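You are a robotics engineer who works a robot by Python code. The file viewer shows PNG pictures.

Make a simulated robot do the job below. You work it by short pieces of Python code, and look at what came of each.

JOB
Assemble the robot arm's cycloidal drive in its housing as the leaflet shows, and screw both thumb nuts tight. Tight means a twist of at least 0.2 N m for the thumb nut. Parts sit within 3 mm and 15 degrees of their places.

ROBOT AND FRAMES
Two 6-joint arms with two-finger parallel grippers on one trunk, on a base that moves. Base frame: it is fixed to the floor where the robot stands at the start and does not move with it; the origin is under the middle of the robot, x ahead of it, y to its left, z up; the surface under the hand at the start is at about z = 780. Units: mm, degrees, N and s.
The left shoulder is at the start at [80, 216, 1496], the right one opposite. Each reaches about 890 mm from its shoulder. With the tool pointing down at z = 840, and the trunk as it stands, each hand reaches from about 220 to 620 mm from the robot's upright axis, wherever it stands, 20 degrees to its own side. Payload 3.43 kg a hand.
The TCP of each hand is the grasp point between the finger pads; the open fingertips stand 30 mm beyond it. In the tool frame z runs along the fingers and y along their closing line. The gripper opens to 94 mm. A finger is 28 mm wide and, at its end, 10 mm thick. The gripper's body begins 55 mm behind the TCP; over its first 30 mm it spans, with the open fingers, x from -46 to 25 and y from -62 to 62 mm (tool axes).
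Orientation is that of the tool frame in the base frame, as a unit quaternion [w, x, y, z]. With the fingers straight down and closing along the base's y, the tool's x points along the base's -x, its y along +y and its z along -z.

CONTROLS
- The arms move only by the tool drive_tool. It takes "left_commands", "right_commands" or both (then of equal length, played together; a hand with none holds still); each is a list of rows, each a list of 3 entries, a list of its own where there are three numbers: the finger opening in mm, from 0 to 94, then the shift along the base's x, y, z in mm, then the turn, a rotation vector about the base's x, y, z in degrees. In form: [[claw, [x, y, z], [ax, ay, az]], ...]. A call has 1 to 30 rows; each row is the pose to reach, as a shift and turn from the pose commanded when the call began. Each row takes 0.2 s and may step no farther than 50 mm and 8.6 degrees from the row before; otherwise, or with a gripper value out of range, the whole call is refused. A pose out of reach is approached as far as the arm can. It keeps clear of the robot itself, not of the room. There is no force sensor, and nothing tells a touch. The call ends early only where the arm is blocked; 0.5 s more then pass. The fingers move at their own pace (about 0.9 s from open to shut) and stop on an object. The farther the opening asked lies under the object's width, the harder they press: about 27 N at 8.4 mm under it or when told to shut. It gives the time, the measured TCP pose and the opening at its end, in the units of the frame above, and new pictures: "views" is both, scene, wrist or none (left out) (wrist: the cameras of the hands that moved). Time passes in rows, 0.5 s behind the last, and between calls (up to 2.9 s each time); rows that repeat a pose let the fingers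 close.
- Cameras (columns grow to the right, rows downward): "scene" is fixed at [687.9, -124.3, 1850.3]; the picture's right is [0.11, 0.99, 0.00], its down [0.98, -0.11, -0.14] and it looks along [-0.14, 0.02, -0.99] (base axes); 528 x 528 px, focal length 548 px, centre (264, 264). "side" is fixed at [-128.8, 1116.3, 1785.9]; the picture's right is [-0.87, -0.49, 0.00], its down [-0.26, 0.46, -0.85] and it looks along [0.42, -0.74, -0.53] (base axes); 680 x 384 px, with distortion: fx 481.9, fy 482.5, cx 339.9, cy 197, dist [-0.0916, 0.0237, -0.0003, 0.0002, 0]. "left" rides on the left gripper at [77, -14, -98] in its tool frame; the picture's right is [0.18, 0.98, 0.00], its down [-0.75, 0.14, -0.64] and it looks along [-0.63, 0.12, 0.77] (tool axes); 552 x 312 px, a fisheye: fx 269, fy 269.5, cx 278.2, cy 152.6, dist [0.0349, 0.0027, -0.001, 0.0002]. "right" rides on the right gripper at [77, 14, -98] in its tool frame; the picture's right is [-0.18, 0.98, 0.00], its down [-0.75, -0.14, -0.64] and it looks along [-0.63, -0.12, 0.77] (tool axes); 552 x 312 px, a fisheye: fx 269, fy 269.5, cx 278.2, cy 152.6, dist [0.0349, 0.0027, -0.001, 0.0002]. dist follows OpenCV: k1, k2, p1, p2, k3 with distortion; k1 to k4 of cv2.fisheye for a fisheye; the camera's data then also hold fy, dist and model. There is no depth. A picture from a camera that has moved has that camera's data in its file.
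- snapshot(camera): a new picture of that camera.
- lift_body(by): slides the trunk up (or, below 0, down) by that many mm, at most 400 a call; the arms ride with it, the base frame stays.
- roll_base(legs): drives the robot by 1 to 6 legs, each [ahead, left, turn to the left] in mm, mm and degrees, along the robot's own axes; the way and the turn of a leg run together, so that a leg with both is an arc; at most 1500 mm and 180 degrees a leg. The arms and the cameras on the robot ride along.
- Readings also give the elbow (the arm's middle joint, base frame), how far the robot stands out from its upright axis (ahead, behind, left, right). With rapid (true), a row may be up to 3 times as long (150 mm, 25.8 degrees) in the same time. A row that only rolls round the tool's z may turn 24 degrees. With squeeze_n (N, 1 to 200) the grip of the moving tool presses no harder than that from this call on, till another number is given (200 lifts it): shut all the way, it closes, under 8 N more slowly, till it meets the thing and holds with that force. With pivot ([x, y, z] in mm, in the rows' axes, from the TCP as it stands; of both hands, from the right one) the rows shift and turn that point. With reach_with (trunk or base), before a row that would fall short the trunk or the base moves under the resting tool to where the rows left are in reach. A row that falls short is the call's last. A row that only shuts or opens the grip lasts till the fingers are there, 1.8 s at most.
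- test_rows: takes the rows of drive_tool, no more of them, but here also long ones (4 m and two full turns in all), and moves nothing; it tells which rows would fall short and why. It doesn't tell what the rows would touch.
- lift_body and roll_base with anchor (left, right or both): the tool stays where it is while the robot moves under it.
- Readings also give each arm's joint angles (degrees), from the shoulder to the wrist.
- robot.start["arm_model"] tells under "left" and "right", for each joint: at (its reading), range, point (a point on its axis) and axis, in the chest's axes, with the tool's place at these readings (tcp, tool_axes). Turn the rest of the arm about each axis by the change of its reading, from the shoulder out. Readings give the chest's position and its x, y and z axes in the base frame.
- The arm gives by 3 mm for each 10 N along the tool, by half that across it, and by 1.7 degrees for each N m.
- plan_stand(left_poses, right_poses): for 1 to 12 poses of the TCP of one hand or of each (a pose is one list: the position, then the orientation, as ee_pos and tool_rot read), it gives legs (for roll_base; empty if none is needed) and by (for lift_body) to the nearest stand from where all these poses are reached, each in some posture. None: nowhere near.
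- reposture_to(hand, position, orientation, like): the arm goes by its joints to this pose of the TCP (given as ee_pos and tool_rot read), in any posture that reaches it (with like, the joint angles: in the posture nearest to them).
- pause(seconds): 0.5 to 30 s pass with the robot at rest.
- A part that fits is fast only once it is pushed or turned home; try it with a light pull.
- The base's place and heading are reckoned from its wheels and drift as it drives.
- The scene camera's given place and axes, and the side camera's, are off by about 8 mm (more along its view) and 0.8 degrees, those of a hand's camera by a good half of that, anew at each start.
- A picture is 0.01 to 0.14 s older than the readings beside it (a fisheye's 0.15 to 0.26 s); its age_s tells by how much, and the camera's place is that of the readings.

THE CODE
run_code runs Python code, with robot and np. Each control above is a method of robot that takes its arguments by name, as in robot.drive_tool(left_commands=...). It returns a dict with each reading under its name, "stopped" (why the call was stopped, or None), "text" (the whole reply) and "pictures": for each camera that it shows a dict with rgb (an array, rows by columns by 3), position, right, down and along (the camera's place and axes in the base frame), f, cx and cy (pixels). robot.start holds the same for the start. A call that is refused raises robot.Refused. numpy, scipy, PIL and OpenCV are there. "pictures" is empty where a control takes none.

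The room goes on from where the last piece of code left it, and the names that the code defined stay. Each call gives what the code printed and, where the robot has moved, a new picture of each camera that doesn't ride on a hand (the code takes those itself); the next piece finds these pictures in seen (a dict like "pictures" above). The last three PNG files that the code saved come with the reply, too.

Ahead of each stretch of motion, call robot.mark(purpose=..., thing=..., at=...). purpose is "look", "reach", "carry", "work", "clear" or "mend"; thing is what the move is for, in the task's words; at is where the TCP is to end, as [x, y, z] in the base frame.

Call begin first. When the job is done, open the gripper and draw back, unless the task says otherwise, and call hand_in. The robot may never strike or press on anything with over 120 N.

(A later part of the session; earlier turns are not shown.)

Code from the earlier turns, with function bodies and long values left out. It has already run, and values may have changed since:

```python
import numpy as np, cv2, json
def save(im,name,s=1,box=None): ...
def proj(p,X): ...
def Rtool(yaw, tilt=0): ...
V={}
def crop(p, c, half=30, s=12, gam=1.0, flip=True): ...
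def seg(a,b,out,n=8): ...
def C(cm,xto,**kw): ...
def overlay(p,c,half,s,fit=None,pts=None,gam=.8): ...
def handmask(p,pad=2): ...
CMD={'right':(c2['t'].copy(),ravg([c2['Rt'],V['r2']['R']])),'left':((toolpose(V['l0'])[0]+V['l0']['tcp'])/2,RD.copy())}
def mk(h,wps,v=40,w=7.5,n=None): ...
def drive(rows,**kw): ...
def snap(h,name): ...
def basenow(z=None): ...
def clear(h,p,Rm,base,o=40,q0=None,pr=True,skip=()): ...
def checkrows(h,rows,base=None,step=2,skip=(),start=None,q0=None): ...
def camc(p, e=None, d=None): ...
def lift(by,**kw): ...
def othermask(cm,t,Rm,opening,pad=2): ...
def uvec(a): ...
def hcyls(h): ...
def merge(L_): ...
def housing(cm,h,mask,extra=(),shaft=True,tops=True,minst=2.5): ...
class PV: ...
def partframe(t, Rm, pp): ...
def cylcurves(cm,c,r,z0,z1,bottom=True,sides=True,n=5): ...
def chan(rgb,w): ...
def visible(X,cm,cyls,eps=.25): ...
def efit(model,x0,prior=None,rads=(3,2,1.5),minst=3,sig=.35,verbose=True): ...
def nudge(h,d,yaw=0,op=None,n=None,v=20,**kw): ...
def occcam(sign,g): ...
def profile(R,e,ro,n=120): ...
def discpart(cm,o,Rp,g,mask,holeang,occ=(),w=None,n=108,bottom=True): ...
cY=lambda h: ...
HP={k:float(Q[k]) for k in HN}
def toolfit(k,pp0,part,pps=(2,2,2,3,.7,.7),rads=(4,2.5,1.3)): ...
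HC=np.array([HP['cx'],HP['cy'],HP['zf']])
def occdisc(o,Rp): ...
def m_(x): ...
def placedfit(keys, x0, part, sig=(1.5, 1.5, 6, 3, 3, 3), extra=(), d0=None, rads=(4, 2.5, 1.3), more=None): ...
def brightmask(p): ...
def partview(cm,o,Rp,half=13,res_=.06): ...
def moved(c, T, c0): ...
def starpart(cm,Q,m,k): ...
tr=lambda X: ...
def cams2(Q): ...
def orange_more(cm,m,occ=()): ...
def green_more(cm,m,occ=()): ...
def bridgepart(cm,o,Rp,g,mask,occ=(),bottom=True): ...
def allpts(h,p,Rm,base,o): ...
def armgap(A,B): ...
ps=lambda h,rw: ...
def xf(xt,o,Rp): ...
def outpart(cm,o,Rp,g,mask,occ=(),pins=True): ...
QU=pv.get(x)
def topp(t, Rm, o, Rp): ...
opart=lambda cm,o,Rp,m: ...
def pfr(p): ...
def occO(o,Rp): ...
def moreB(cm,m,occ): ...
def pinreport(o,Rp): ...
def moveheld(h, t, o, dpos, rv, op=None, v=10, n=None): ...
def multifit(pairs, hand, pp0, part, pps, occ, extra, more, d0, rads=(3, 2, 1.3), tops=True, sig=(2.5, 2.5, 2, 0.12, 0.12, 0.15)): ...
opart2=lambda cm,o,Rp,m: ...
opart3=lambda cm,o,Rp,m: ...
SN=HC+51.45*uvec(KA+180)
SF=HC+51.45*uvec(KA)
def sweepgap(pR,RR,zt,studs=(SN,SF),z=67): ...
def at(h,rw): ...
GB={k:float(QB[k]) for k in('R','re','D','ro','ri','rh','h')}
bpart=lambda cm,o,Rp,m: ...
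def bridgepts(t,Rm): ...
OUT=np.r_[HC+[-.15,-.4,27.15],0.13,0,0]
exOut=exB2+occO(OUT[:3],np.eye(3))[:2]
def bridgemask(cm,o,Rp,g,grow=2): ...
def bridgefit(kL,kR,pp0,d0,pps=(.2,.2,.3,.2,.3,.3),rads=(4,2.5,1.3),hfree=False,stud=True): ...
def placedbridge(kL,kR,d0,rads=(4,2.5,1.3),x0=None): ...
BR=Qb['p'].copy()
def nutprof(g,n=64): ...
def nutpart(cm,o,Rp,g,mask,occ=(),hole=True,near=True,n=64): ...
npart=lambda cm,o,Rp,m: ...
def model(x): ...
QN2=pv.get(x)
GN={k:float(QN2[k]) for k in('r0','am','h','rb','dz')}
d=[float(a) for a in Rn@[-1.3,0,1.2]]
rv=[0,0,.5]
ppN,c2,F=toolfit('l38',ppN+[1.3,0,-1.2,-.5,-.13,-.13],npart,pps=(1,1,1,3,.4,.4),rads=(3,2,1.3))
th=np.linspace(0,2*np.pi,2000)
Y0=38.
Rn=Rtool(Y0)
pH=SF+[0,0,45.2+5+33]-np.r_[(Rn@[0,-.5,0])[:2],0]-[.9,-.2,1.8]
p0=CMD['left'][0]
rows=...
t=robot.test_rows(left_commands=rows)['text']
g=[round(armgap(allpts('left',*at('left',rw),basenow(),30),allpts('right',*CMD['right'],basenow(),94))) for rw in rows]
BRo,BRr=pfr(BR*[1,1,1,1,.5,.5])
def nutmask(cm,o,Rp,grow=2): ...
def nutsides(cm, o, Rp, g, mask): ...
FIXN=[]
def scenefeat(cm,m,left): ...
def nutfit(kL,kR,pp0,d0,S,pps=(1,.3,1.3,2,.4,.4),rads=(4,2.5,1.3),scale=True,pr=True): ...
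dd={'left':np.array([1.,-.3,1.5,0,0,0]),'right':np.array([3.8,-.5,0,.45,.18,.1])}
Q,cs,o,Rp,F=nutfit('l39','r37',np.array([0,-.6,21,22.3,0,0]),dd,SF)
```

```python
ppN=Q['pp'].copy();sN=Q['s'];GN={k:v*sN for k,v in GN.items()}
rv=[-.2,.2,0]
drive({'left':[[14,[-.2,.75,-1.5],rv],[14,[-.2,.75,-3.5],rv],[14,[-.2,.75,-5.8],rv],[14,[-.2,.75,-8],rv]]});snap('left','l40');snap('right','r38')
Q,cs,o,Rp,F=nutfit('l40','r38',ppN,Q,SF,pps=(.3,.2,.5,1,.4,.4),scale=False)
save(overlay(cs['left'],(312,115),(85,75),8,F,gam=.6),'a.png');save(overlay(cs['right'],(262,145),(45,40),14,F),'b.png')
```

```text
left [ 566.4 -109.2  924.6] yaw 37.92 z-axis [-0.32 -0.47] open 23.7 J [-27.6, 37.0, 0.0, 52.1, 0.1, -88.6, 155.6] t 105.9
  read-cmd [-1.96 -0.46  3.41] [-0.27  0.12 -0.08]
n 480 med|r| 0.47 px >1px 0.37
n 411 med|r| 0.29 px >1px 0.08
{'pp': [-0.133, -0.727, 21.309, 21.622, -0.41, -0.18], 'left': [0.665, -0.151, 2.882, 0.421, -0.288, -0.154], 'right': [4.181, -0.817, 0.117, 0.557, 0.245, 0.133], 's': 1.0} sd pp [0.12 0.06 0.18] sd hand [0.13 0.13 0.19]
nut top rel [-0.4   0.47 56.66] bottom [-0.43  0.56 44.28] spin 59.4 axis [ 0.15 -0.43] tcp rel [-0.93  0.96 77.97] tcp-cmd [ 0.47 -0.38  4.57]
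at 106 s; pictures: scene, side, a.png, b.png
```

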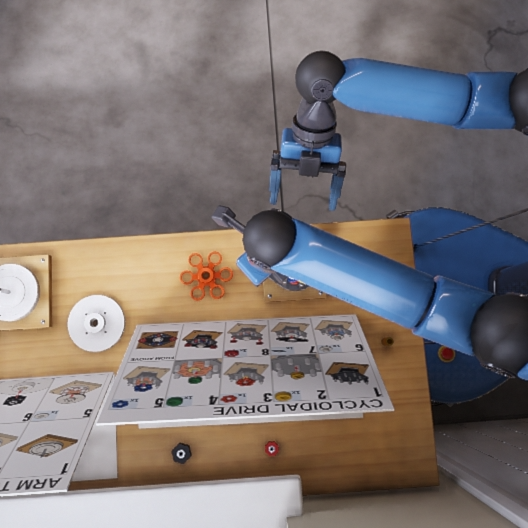

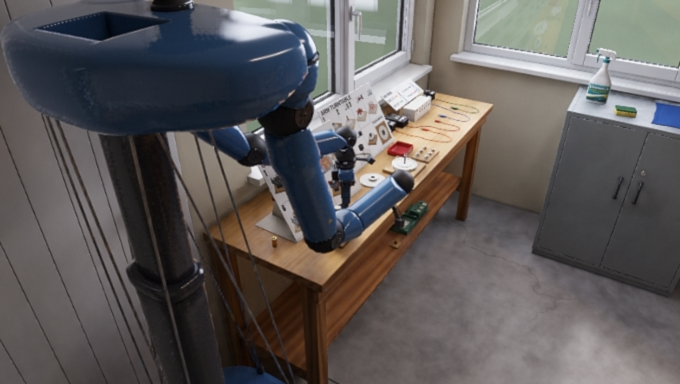

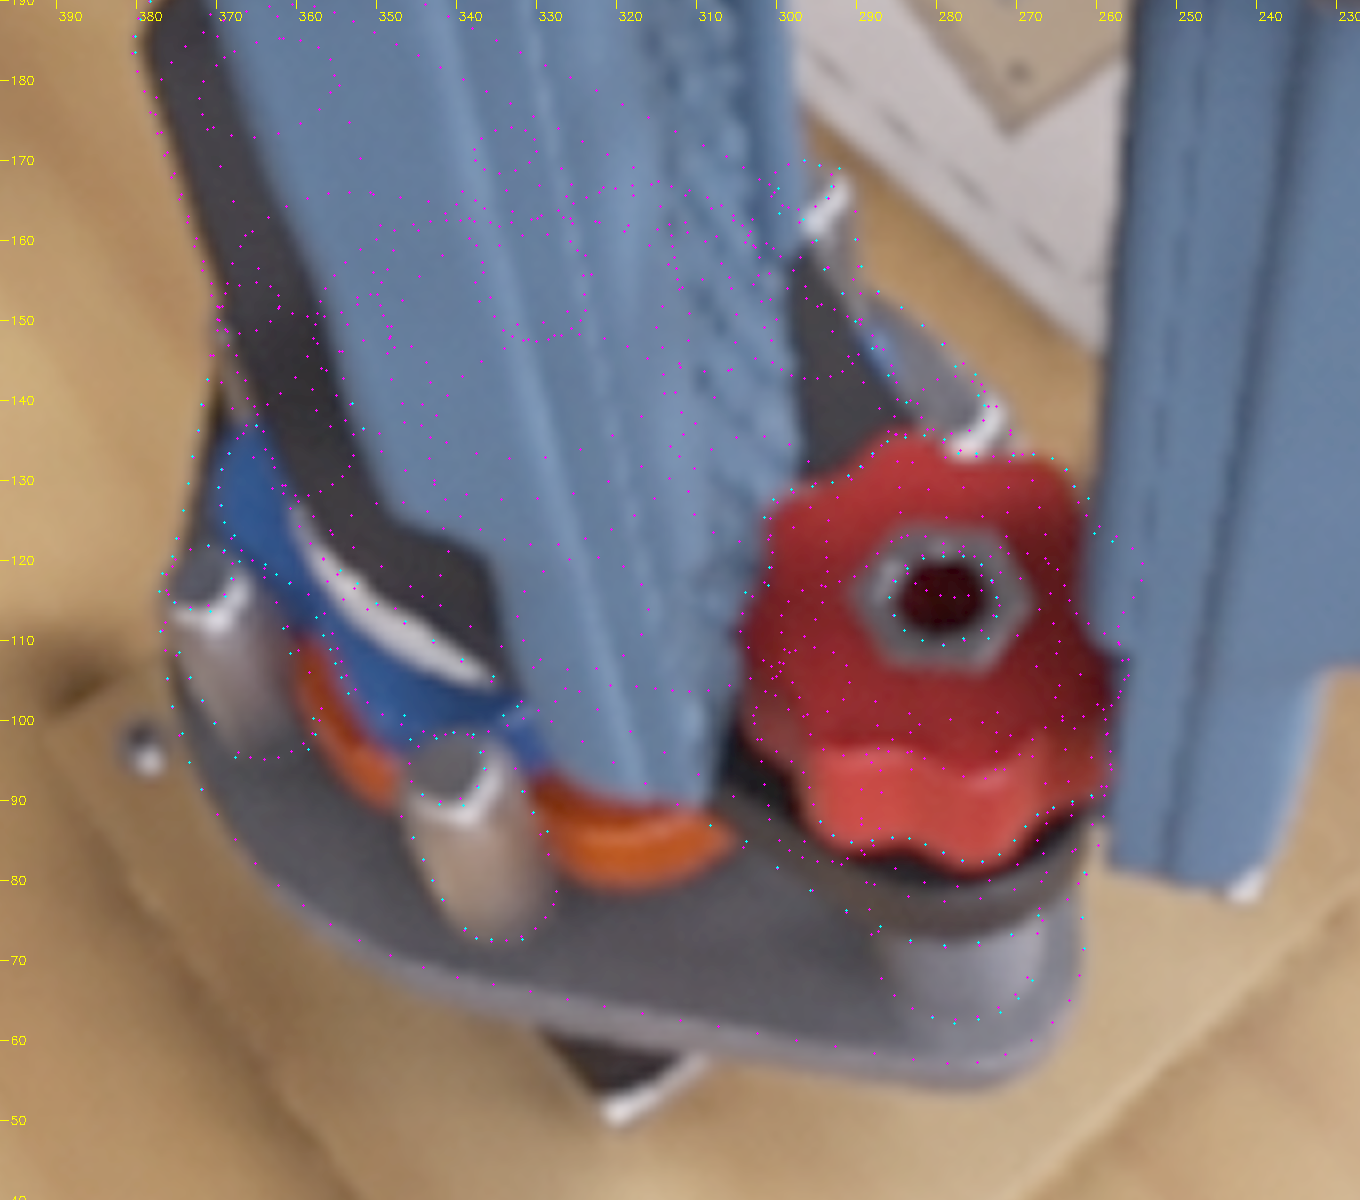

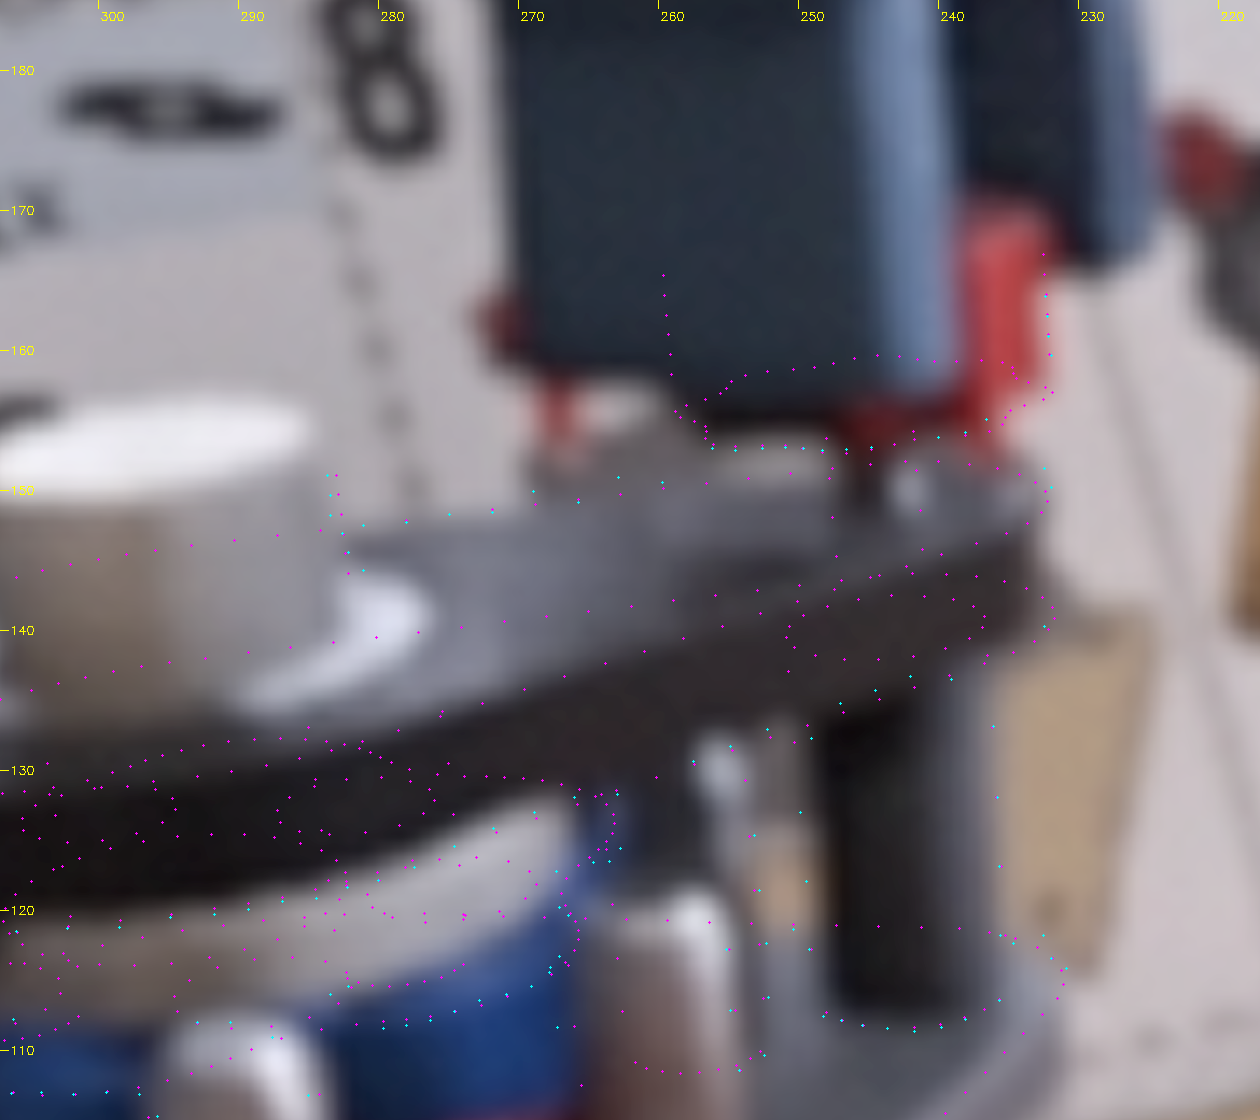

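```python
def rollrows(h,ang,op,d=(0,0,0),step=23.5,d0=(0,0,0),op1=None):
    # ang<0: clockwise from above; pure roll round the tool's z
    ax=-CMD[h][1][:,2];A=abs(ang);n=2
    while True:
        wt=np.ones(n)
        if n>2: wt[0]=wt[-1]=.5
        if A/wt.sum()<=step: break
        n+=1
    f=np.cumsum(wt)/wt.sum()
    return [[float(op if op1 is None else op+(op1-op)*s),[float(a) for a in np.array(d0)+np.array(d)*s],[float(a) for a in ax*ang*s]] for s in f]
rows=rollrows('left',-315,14,d=(0,0,-1.),d0=(.3,-.35,0),step=20);print(len(rows))
print(robot.test_rows(left_commands=rows)['text'])
robot.mark(purpose='work',thing='red thumb nut',at=[float(a) for a in CMD['left'][0]-[0,0,7]])
drive({'left':rows});snap('left','l41');snap('right','r39')
Q,cs,o,Rp,F=nutfit('l41','r39',ppN,Q,SF,pps=(.3,.2,.5,1,.4,.4),scale=False)
save(overlay(cs['left'],(290,135),(85,85),7,F,gam=.6),'a.png');save(overlay(cs['right'],(262,145),(45,40),14,F),'b.png')
```

```text
17
every row is in reach
left [ 567.8 -109.3  920. ] yaw 82.87 z-axis [-0.1  -0.24] open 23.7 J [-27.6, 37.3, 0.0, 51.0, 0.0, -88.1, -159.3] t 109.7
  read-cmd [-0.86 -0.21 -0.19] [-0.04 -0.1  -0.13]
n 388 med|r| 0.54 px >1px 0.39
n 324 med|r| 0.29 px >1px 0.10
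{'pp': [-0.13, -0.573, 22.078, 22.38, -0.246, -0.348], 'left': [0.508, -3.722, 5.77, 0.56, -0.18, -0.182], 'right': [4.016, -0.86, 0.031, 0.59, 0.261, 0.134], 's': 1.0} sd pp [0.14 0.06 0.21] sd hand [0.17 0.18 0.23]
nut top rel [ 0.32 -2.54 56.16] bottom [ 0.28 -2.39 43.78] spin 105.1 axis [ 0.18 -0.72] tcp rel [-0.27 -2.73 78.24] tcp-cmd [ 0.84 -3.73  5.84]
at 110 s; pictures: scene, side, a.png, b.png
```

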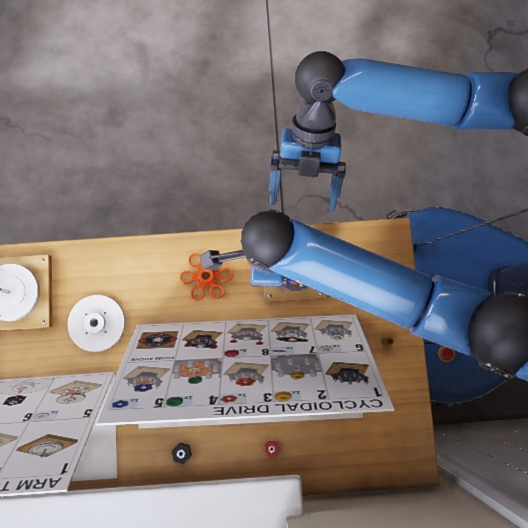

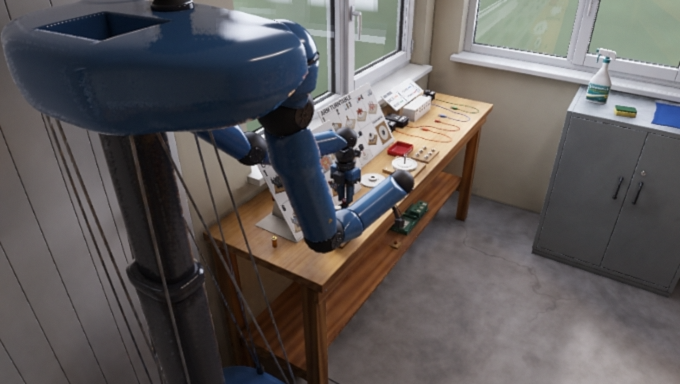

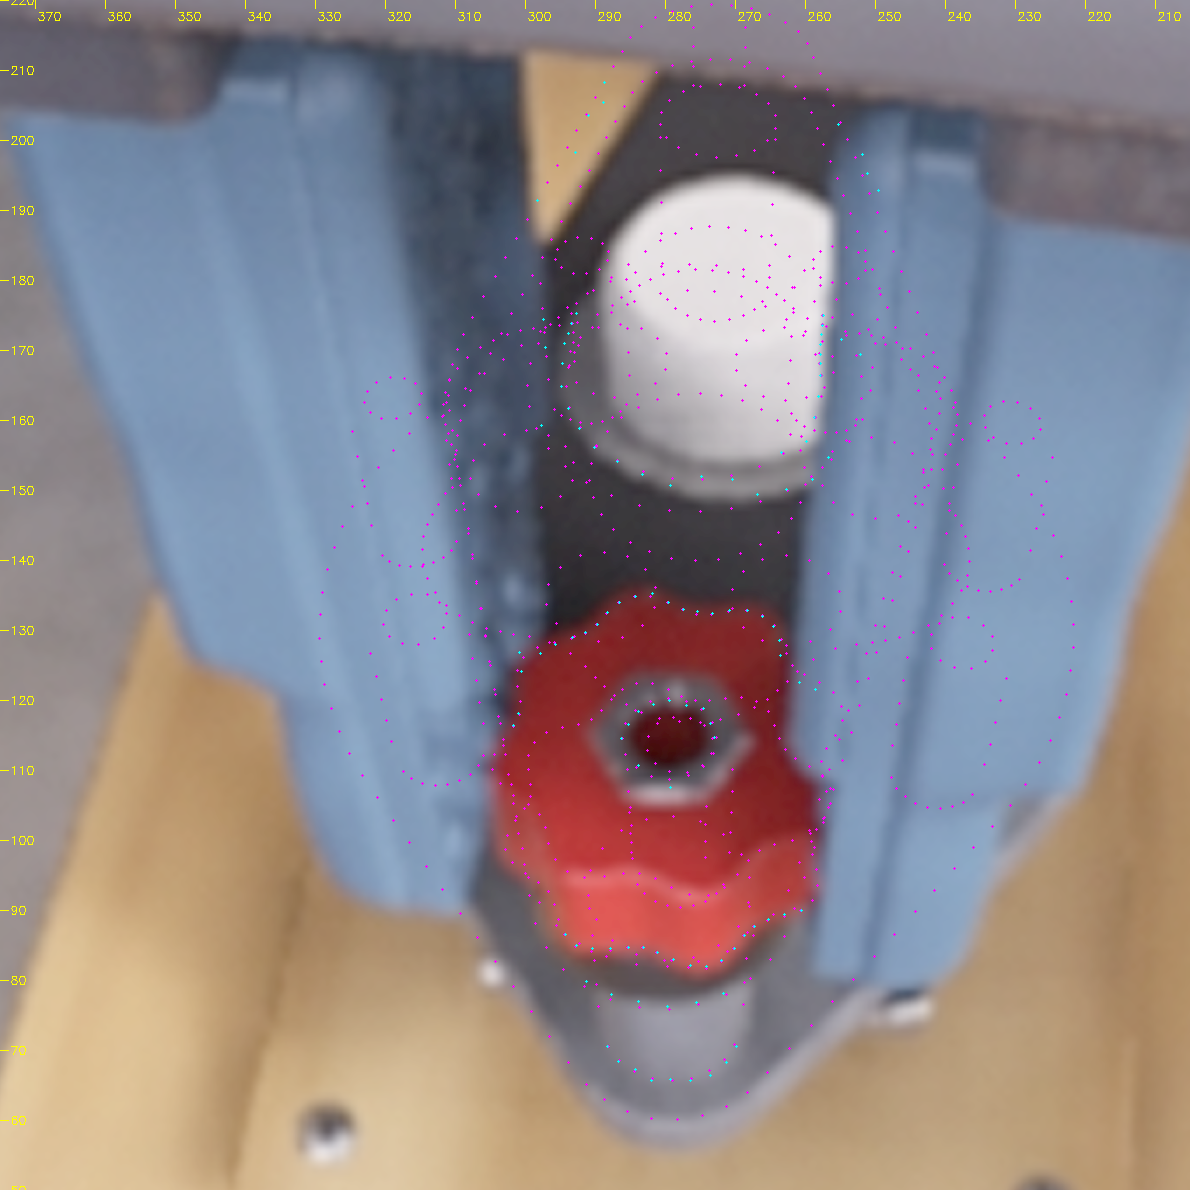

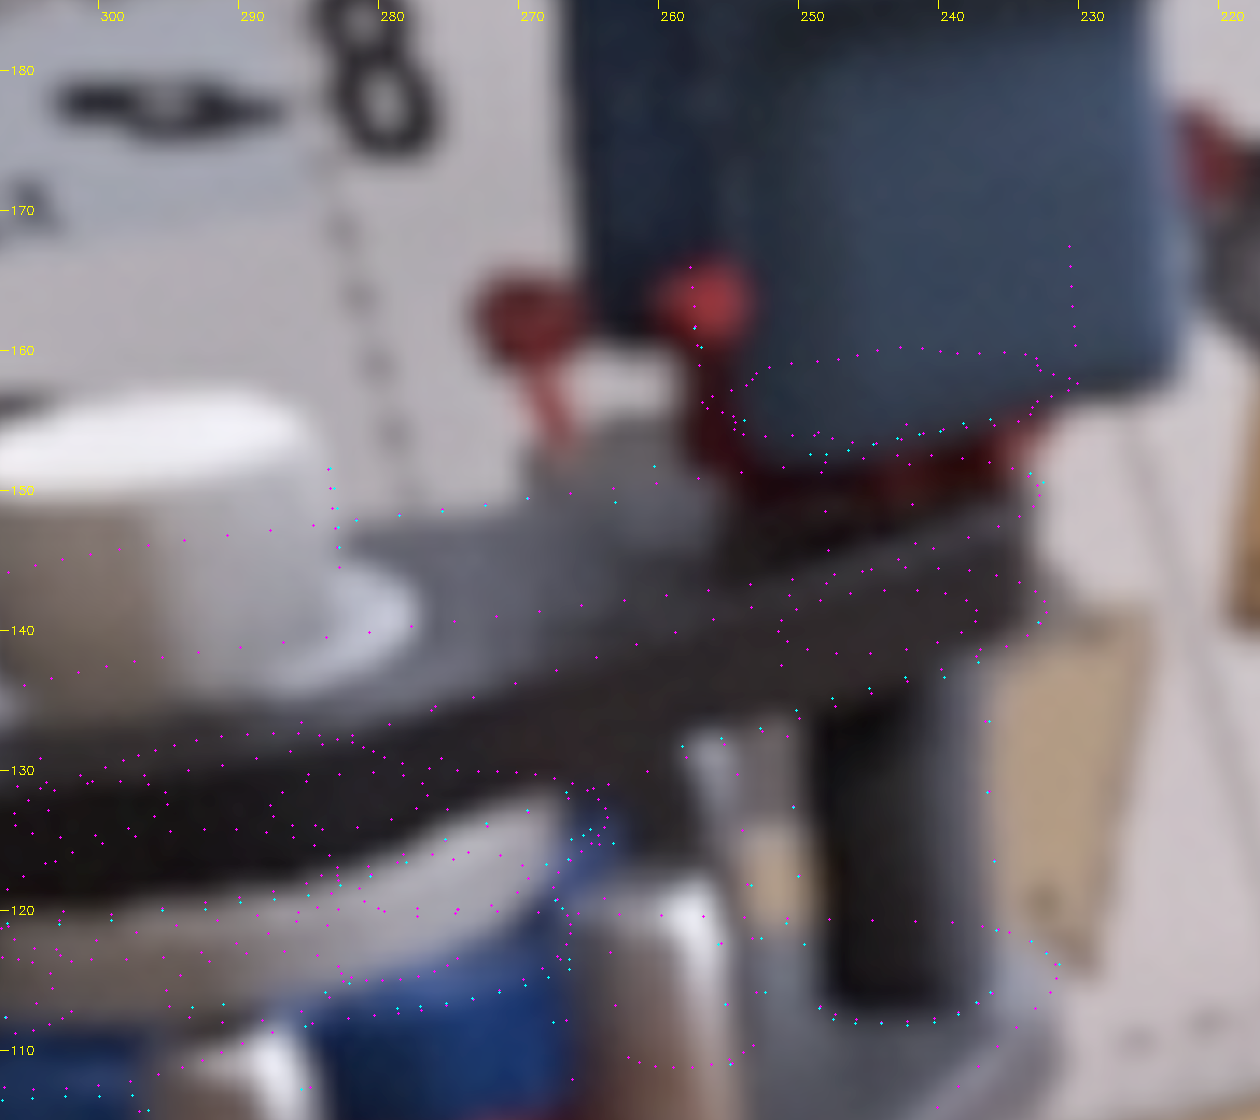

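```python
dd={'left':np.array([.9,-.4,1.0,.3,-.2,-.15]),'right':np.array([4.0,-.8,0,.55,.24,.12])}
Q,cs,o,Rp,F=nutfit('l41','r39',ppN,dd,SF,pps=(.3,.2,.5,1,.4,.4),scale=False,rads=(2.5,2,1.3))
save(overlay(cs['left'],(290,135),(85,85),7,F,gam=.6),'a.png');save(overlay(cs['right'],(262,145),(45,40),14,F,gam=.55),'b.png')
```

```text
n 362 med|r| 0.37 px >1px 0.26
n 319 med|r| 0.29 px >1px 0.08
{'pp': [-0.229, -0.572, 22.232, 22.373, -0.262, -0.508], 'left': [0.581, -1.492, 0.98, 0.343, -0.074, -0.238], 'right': [3.852, -0.801, 0.034, 0.59, 0.234, 0.102], 's': 1.0} sd pp [0.13 0.06 0.2 ] sd hand [0.16 0.17 0.22]
nut top rel [ 0.37 -0.3  51.21] bottom [ 0.31 -0.15 38.83] spin 105.0 axis [ 0.28 -0.67] tcp rel [-0.2  -0.5  73.45] tcp-cmd [ 0.91 -1.5   1.05]
at 110 s; pictures: a.png, b.png
```

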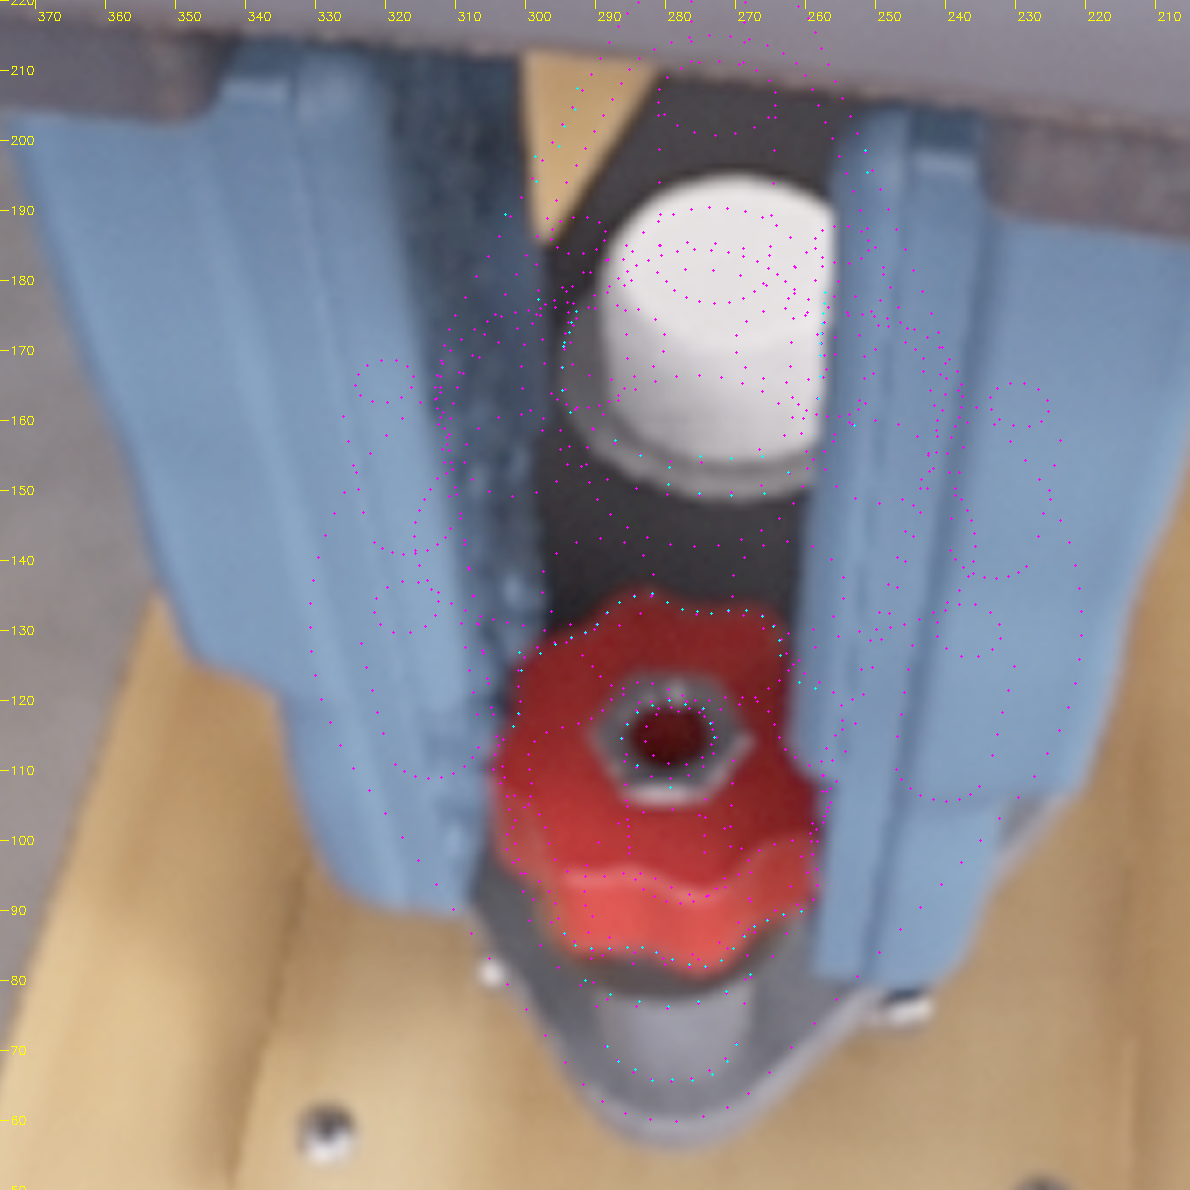

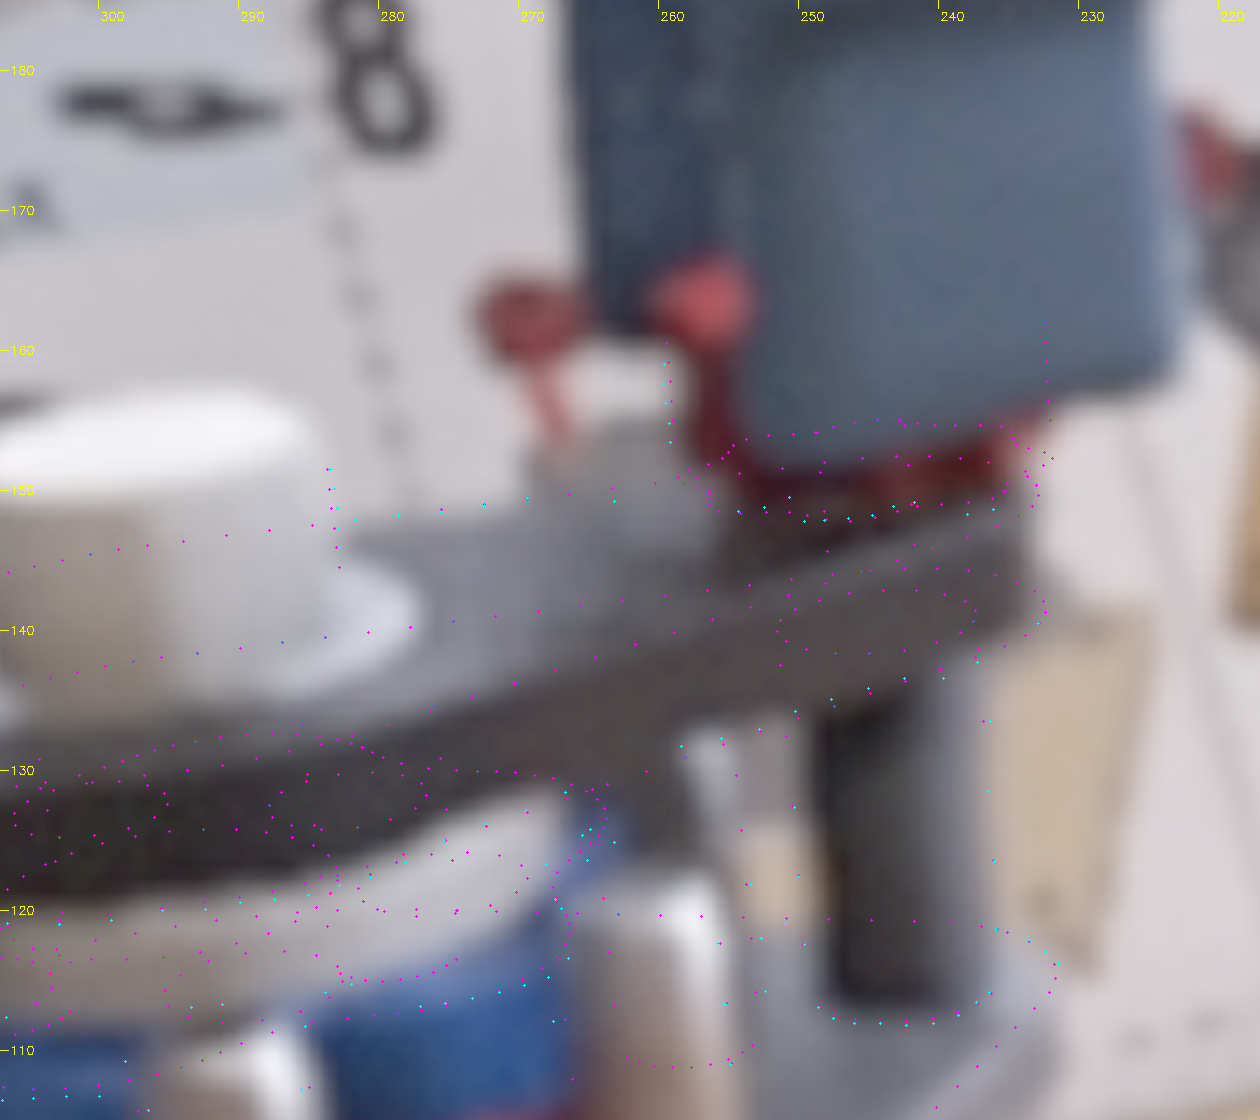

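```python
def closerows(rows,op,n=3):
    return rows+[[op,rows[-1][1],rows[-1][2]]]*n
Z3=[0,0,0]
rows=[[35,Z3,Z3]]+rollrows('left',315,35,d=(0,0,-2.1))
rows=rows+[[14,rows[-1][1],rows[-1][2]]]
drive({'left':rows});snap('left','l42');snap('right','r40')
dd['left']=np.array([.7,-.7,2.2,.3,-.2,-.15])
Q,cs,o,Rp,F=nutfit('l42','r40',np.array([-.15,-.7,21.5,22,0,0]),dd,SF,pps=(.8,.3,1.,1.5,.4,.4),scale=False,rads=(2.5,2,1.3))
save(overlay(cs['left'],(312,115),(85,75),8,F,gam=.6),'a.png');save(overlay(cs['right'],(262,145),(45,40),14,F,gam=.55),'b.png')
```

```text
left [ 567.4 -108.8  919.4] yaw 37.92 z-axis [ 0.11 -0.33] open 23.7 J [-27.7, 37.3, 0.0, 50.7, -0.3, -87.8, 155.8] t 114.4
  read-cmd [-1.26  0.29  1.31] [-0.13 -0.31 -0.08]
n 455 med|r| 0.31 px >1px 0.20
n 413 med|r| 0.28 px >1px 0.10
{'pp': [0.574, -0.635, 20.517, 22.448, -0.032, -0.035], 'left': [0.837, -0.78, 1.63, 0.292, -0.318, -0.086], 'right': [4.275, -0.787, 0.306, 0.481, 0.302, 0.199], 's': 1.0} sd pp [0.14 0.06 0.21] sd hand [0.13 0.13 0.19]
nut top rel [-0.14 -0.61 52.03] bottom [-0.07 -0.6  39.65] spin 60.3 axis [-0.35 -0.03] tcp rel [-0.2   0.25 72.54] tcp-cmd [ 0.91 -0.75  2.24]
at 114 s; pictures: scene, side, a.png, b.png
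```

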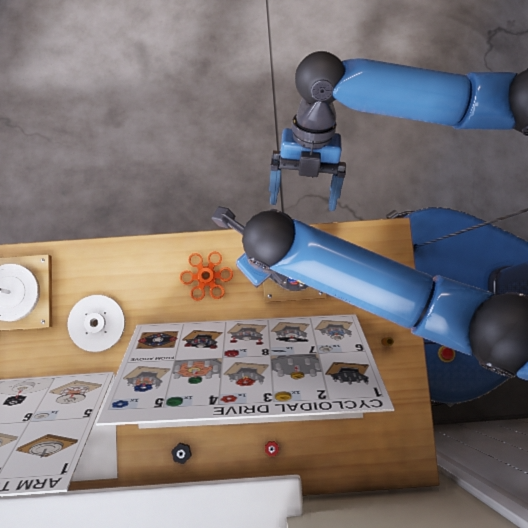

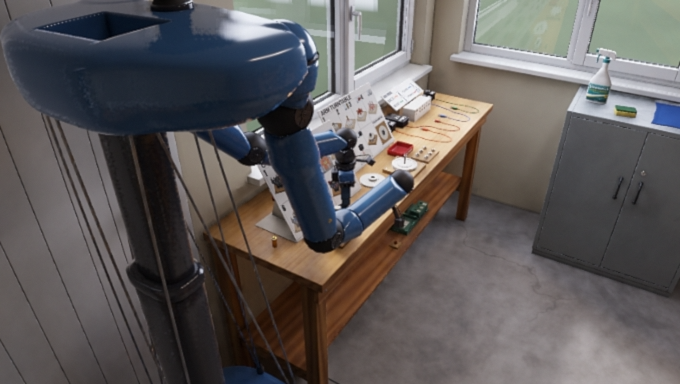

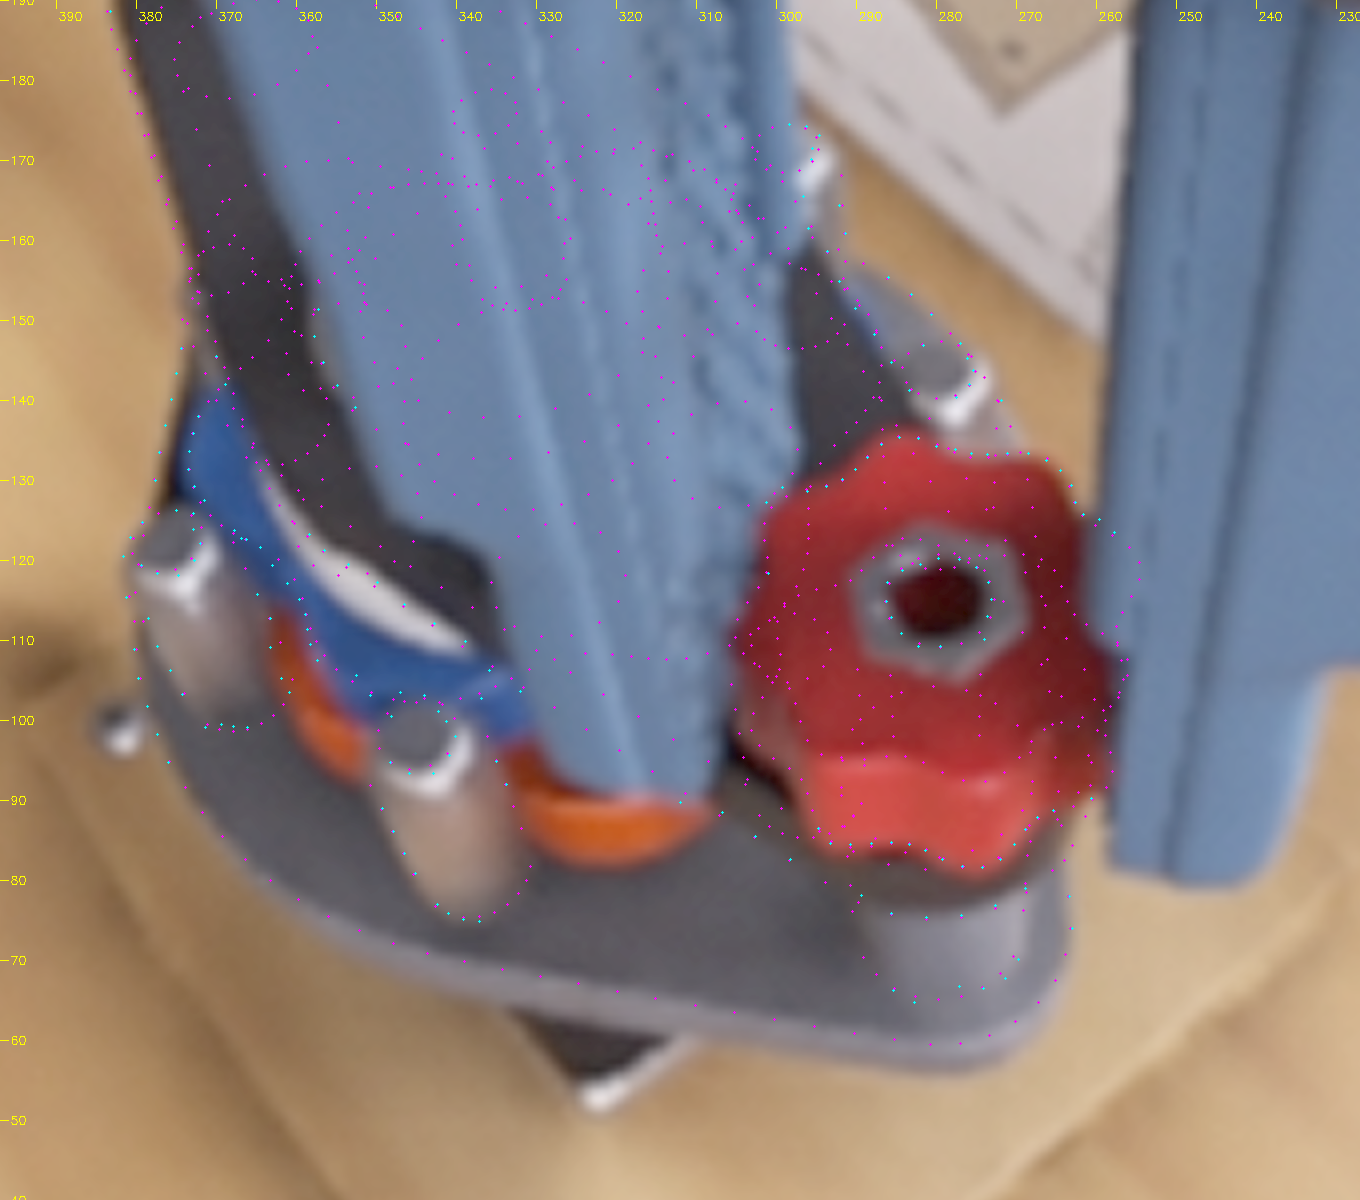

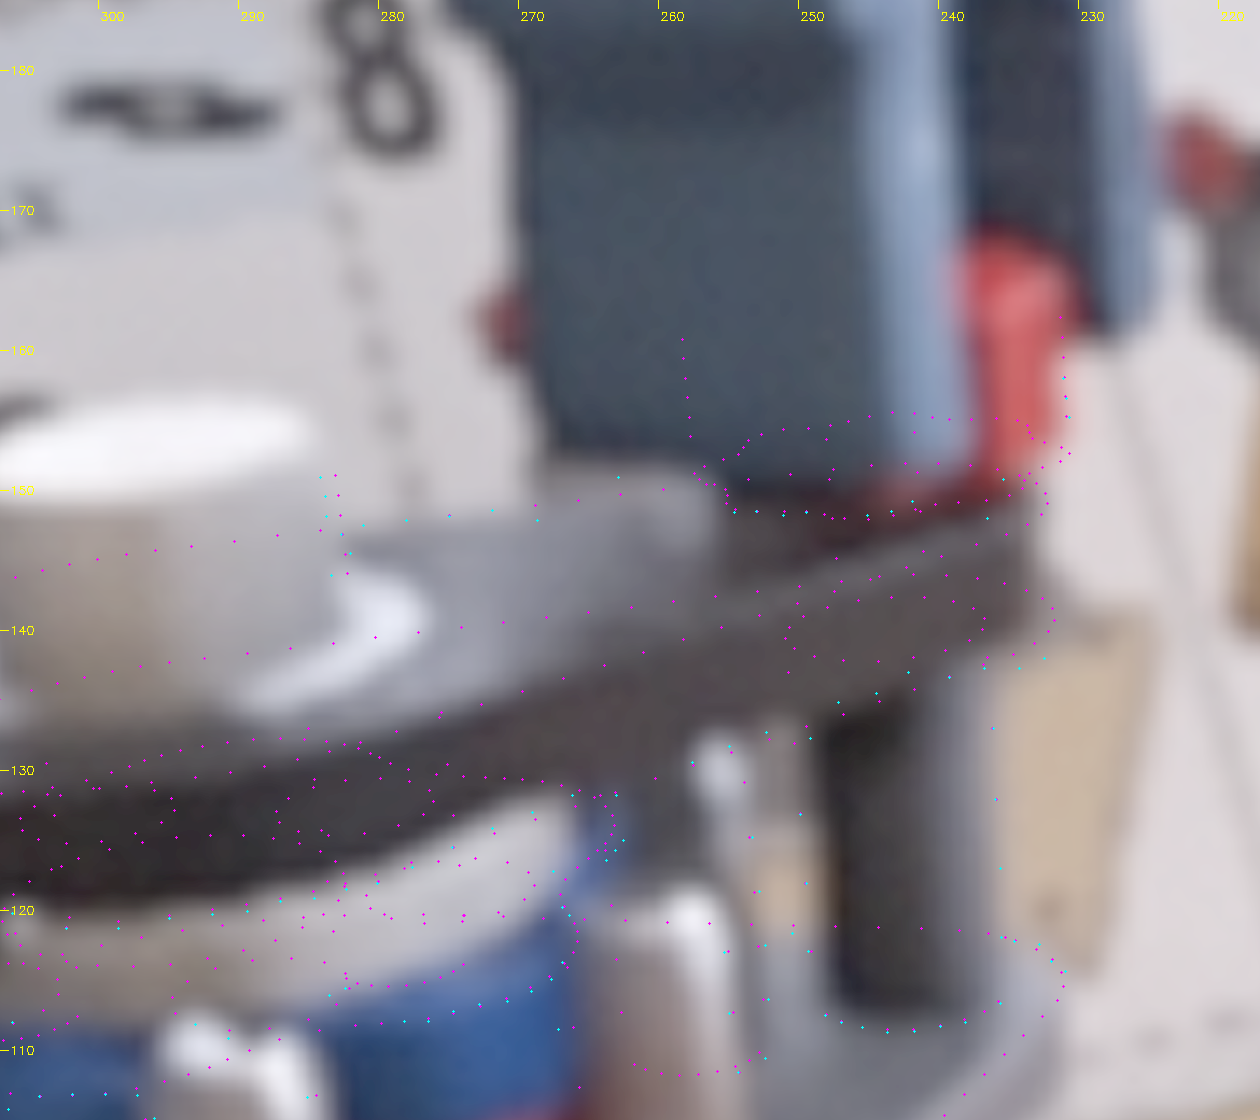

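```python
ppN=Q['pp'].copy()
drive({'left':rollrows('left',-135,14,d=(0,0,-1.3))});snap('left','l43');snap('right','r41')
Q,cs,o,Rp,F=nutfit('l43','r41',ppN,dd,SF,pps=(.5,.3,.7,3,.4,.4),scale=False,rads=(2.5,2,1.3))
save(overlay(cs['left'],(280,105),(85,85),7,F,gam=.6),'a.png');save(overlay(cs['right'],(262,145),(45,40),14,F,gam=.55),'b.png')
```

```text
left [ 567.6 -110.   920.4] yaw -97.13 z-axis [-0.02 -0.32] open 23.7 J [-27.6, 37.3, 0.0, 50.7, 0.0, -87.6, 20.6] t 116.2
  read-cmd [-1.06 -0.91  3.61] [-0.12 -0.18 -0.13]
n 388 med|r| 0.41 px >1px 0.24
n 349 med|r| 0.29 px >1px 0.10
{'pp': [0.609, -0.496, 20.128, 21.957, -0.114, 0.147], 'left': [0.753, -1.393, 2.297, 0.46, -0.03, 0.753], 'right': [4.327, -0.267, 0.467, 0.427, 0.29, 0.163], 's': 1.0} sd pp [0.15 0.06 0.24] sd hand [0.11 0.14 0.19]
nut top rel [-0.86  0.15 52.71] bottom [-0.85  0.23 40.33] spin -74.4 axis [-0.05 -0.37] tcp rel [-0.4  -0.59 72.84] tcp-cmd [ 0.71 -1.59  3.84]
at 116 s; pictures: scene, side, a.png, b.png
```

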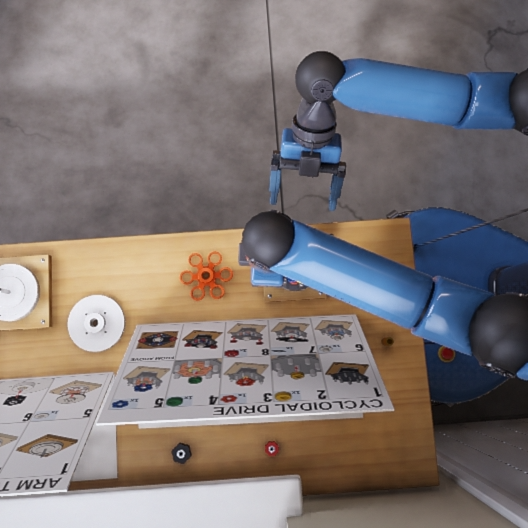

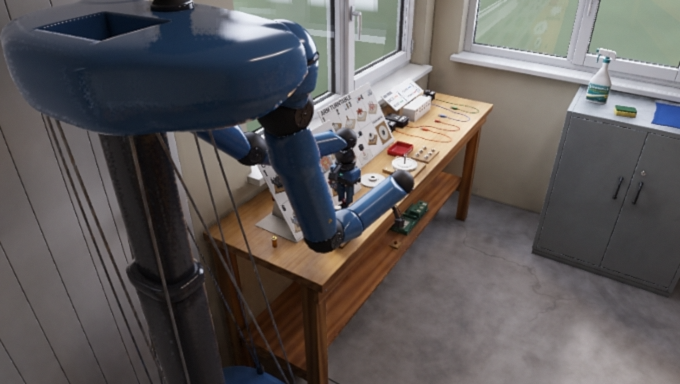

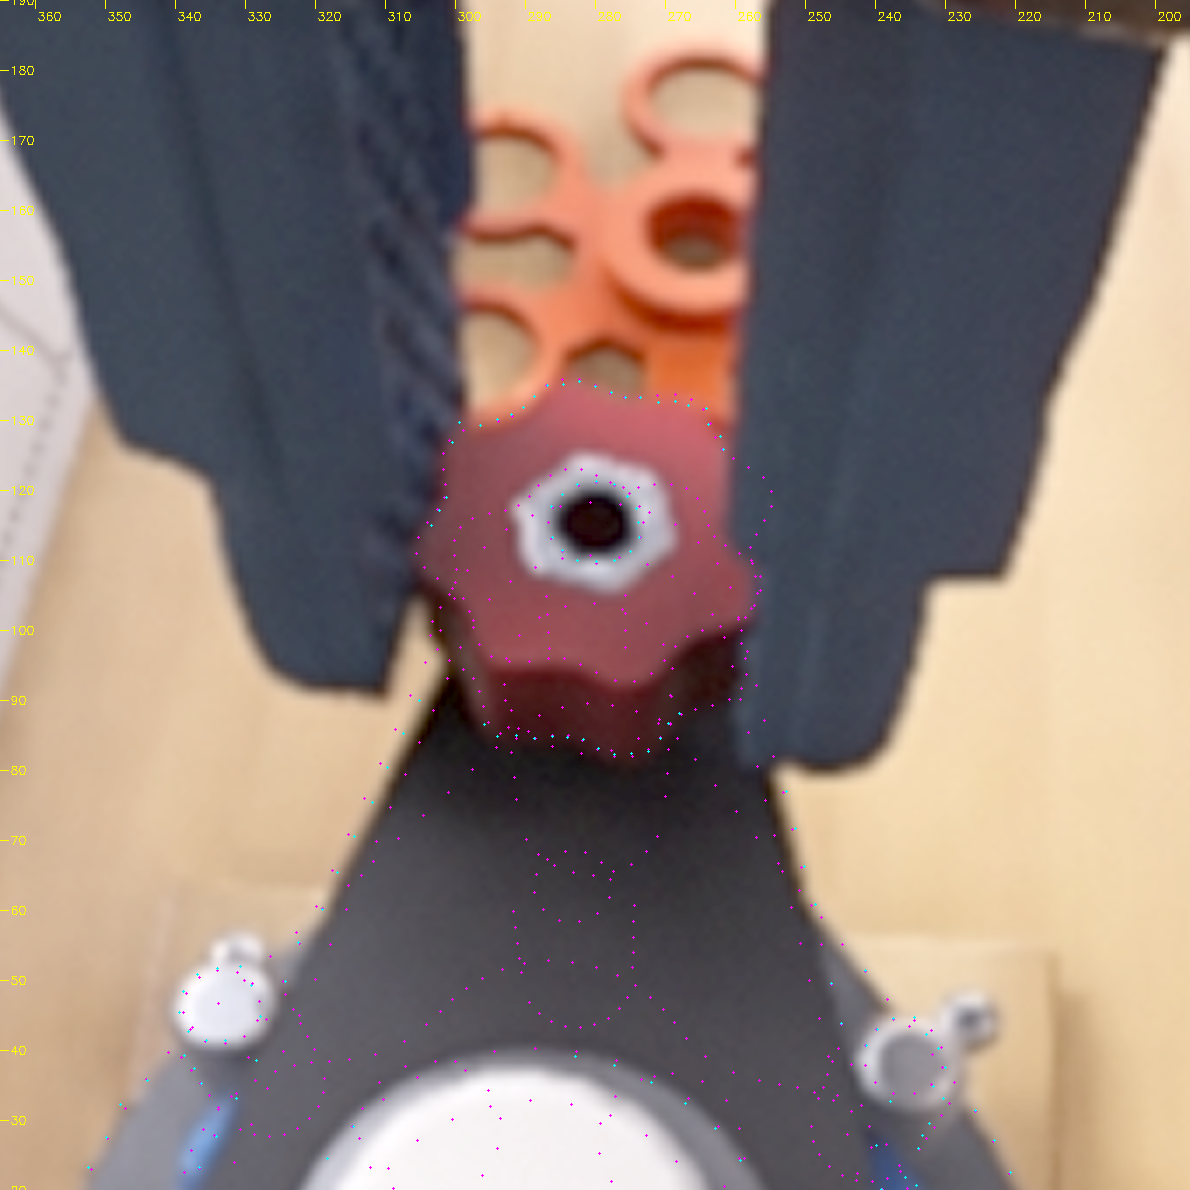

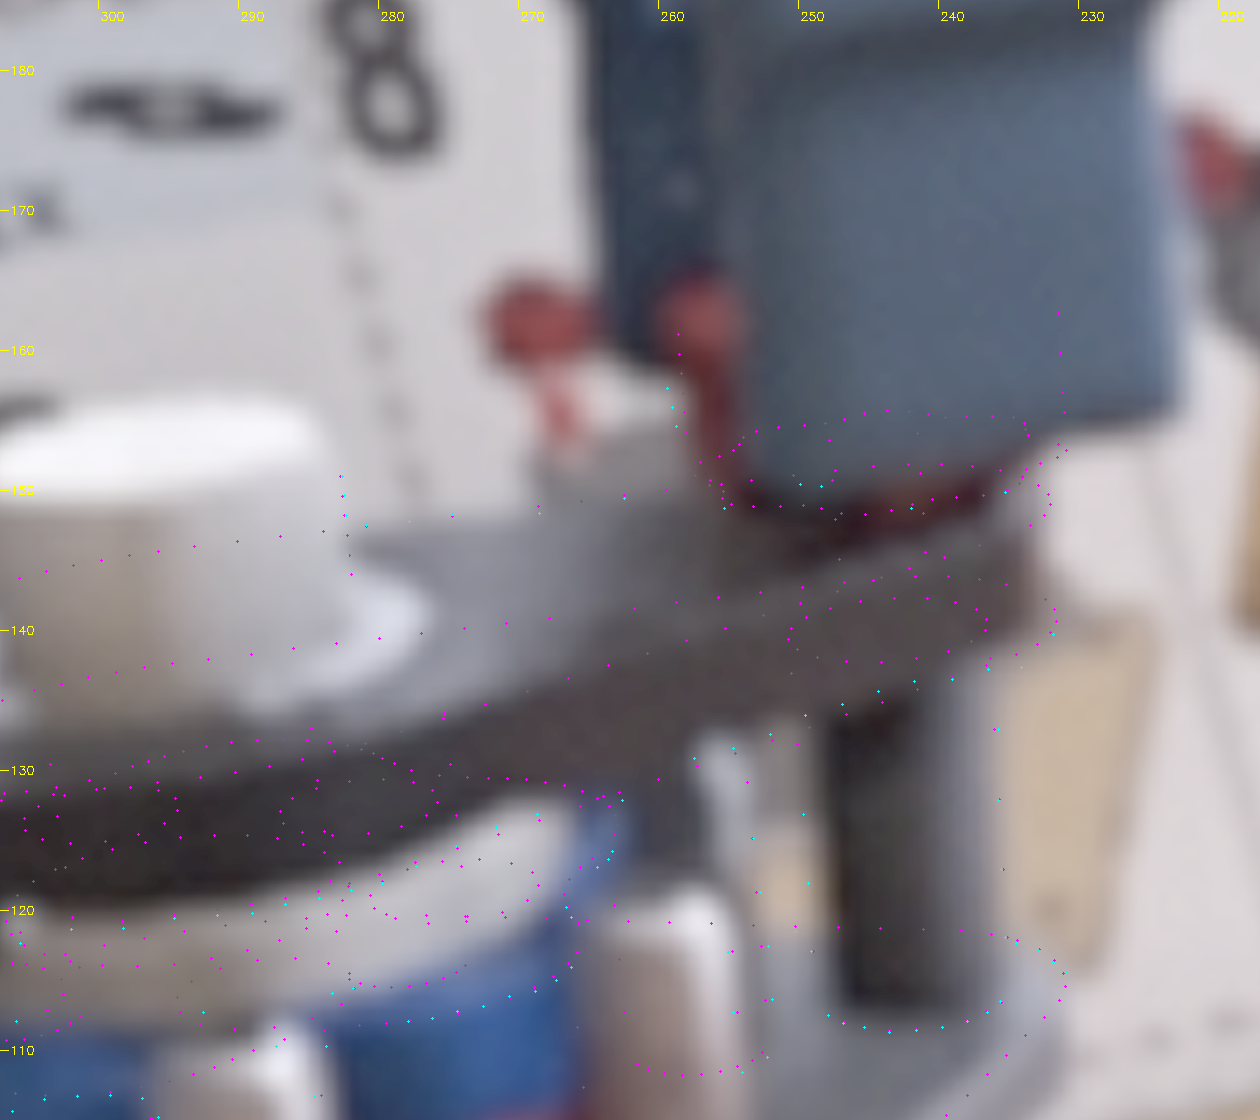

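```python
def reg(a,b,box):
    A=cv2.cvtColor(V[a]['rgb'],cv2.COLOR_RGB2GRAY).astype(np.float32);B=cv2.cvtColor(V[b]['rgb'],cv2.COLOR_RGB2GRAY).astype(np.float32)
    m=np.zeros(A.shape,np.uint8);m[box[1]:box[3],box[0]:box[2]]=1;W=np.eye(2,3,dtype=np.float32)
    T=A[box[1]:box[3],box[0]:box[2]].copy();W[:,2]=box[:2]
    cc,W=cv2.findTransformECC(T,B,W,cv2.MOTION_TRANSLATION,(3,100,1e-5),None,1);return W[:,2]-box[:2],round(cc,3)
print('static',reg('r39','r41',(240,85,350,130)),'finger corner',reg('r39','r41',(218,150,232,168)))
def strip(keys,c,half=(26,22),s=12,gam=.55,ref=None):
    ims=[]
    for k in keys:
        sh=reg(ref or keys[0],k,(240,85,350,130))[0];im,_=crop(V[k],np.array(c)+sh,half,s,gam)
        for y in range(0,im.shape[0],5*s): cv2.line(im,(0,y),(im.shape[1],y),(0,255,0),1)
        cv2.putText(im,k,(30,50),0,1,(255,255,0),2);ims.append(im)
    return np.hstack(ims)
save(np.vstack([strip(['r36','r38','r40'],(247,155)),strip(['r37','r39','r41'],(247,155),ref='r36')]),'a.png')
```

```text
static (array([-0.66, -0.38]), 0.991) finger corner (array([-0.68, -1.85]), 0.965)
at 116 s; pictures: a.png
```

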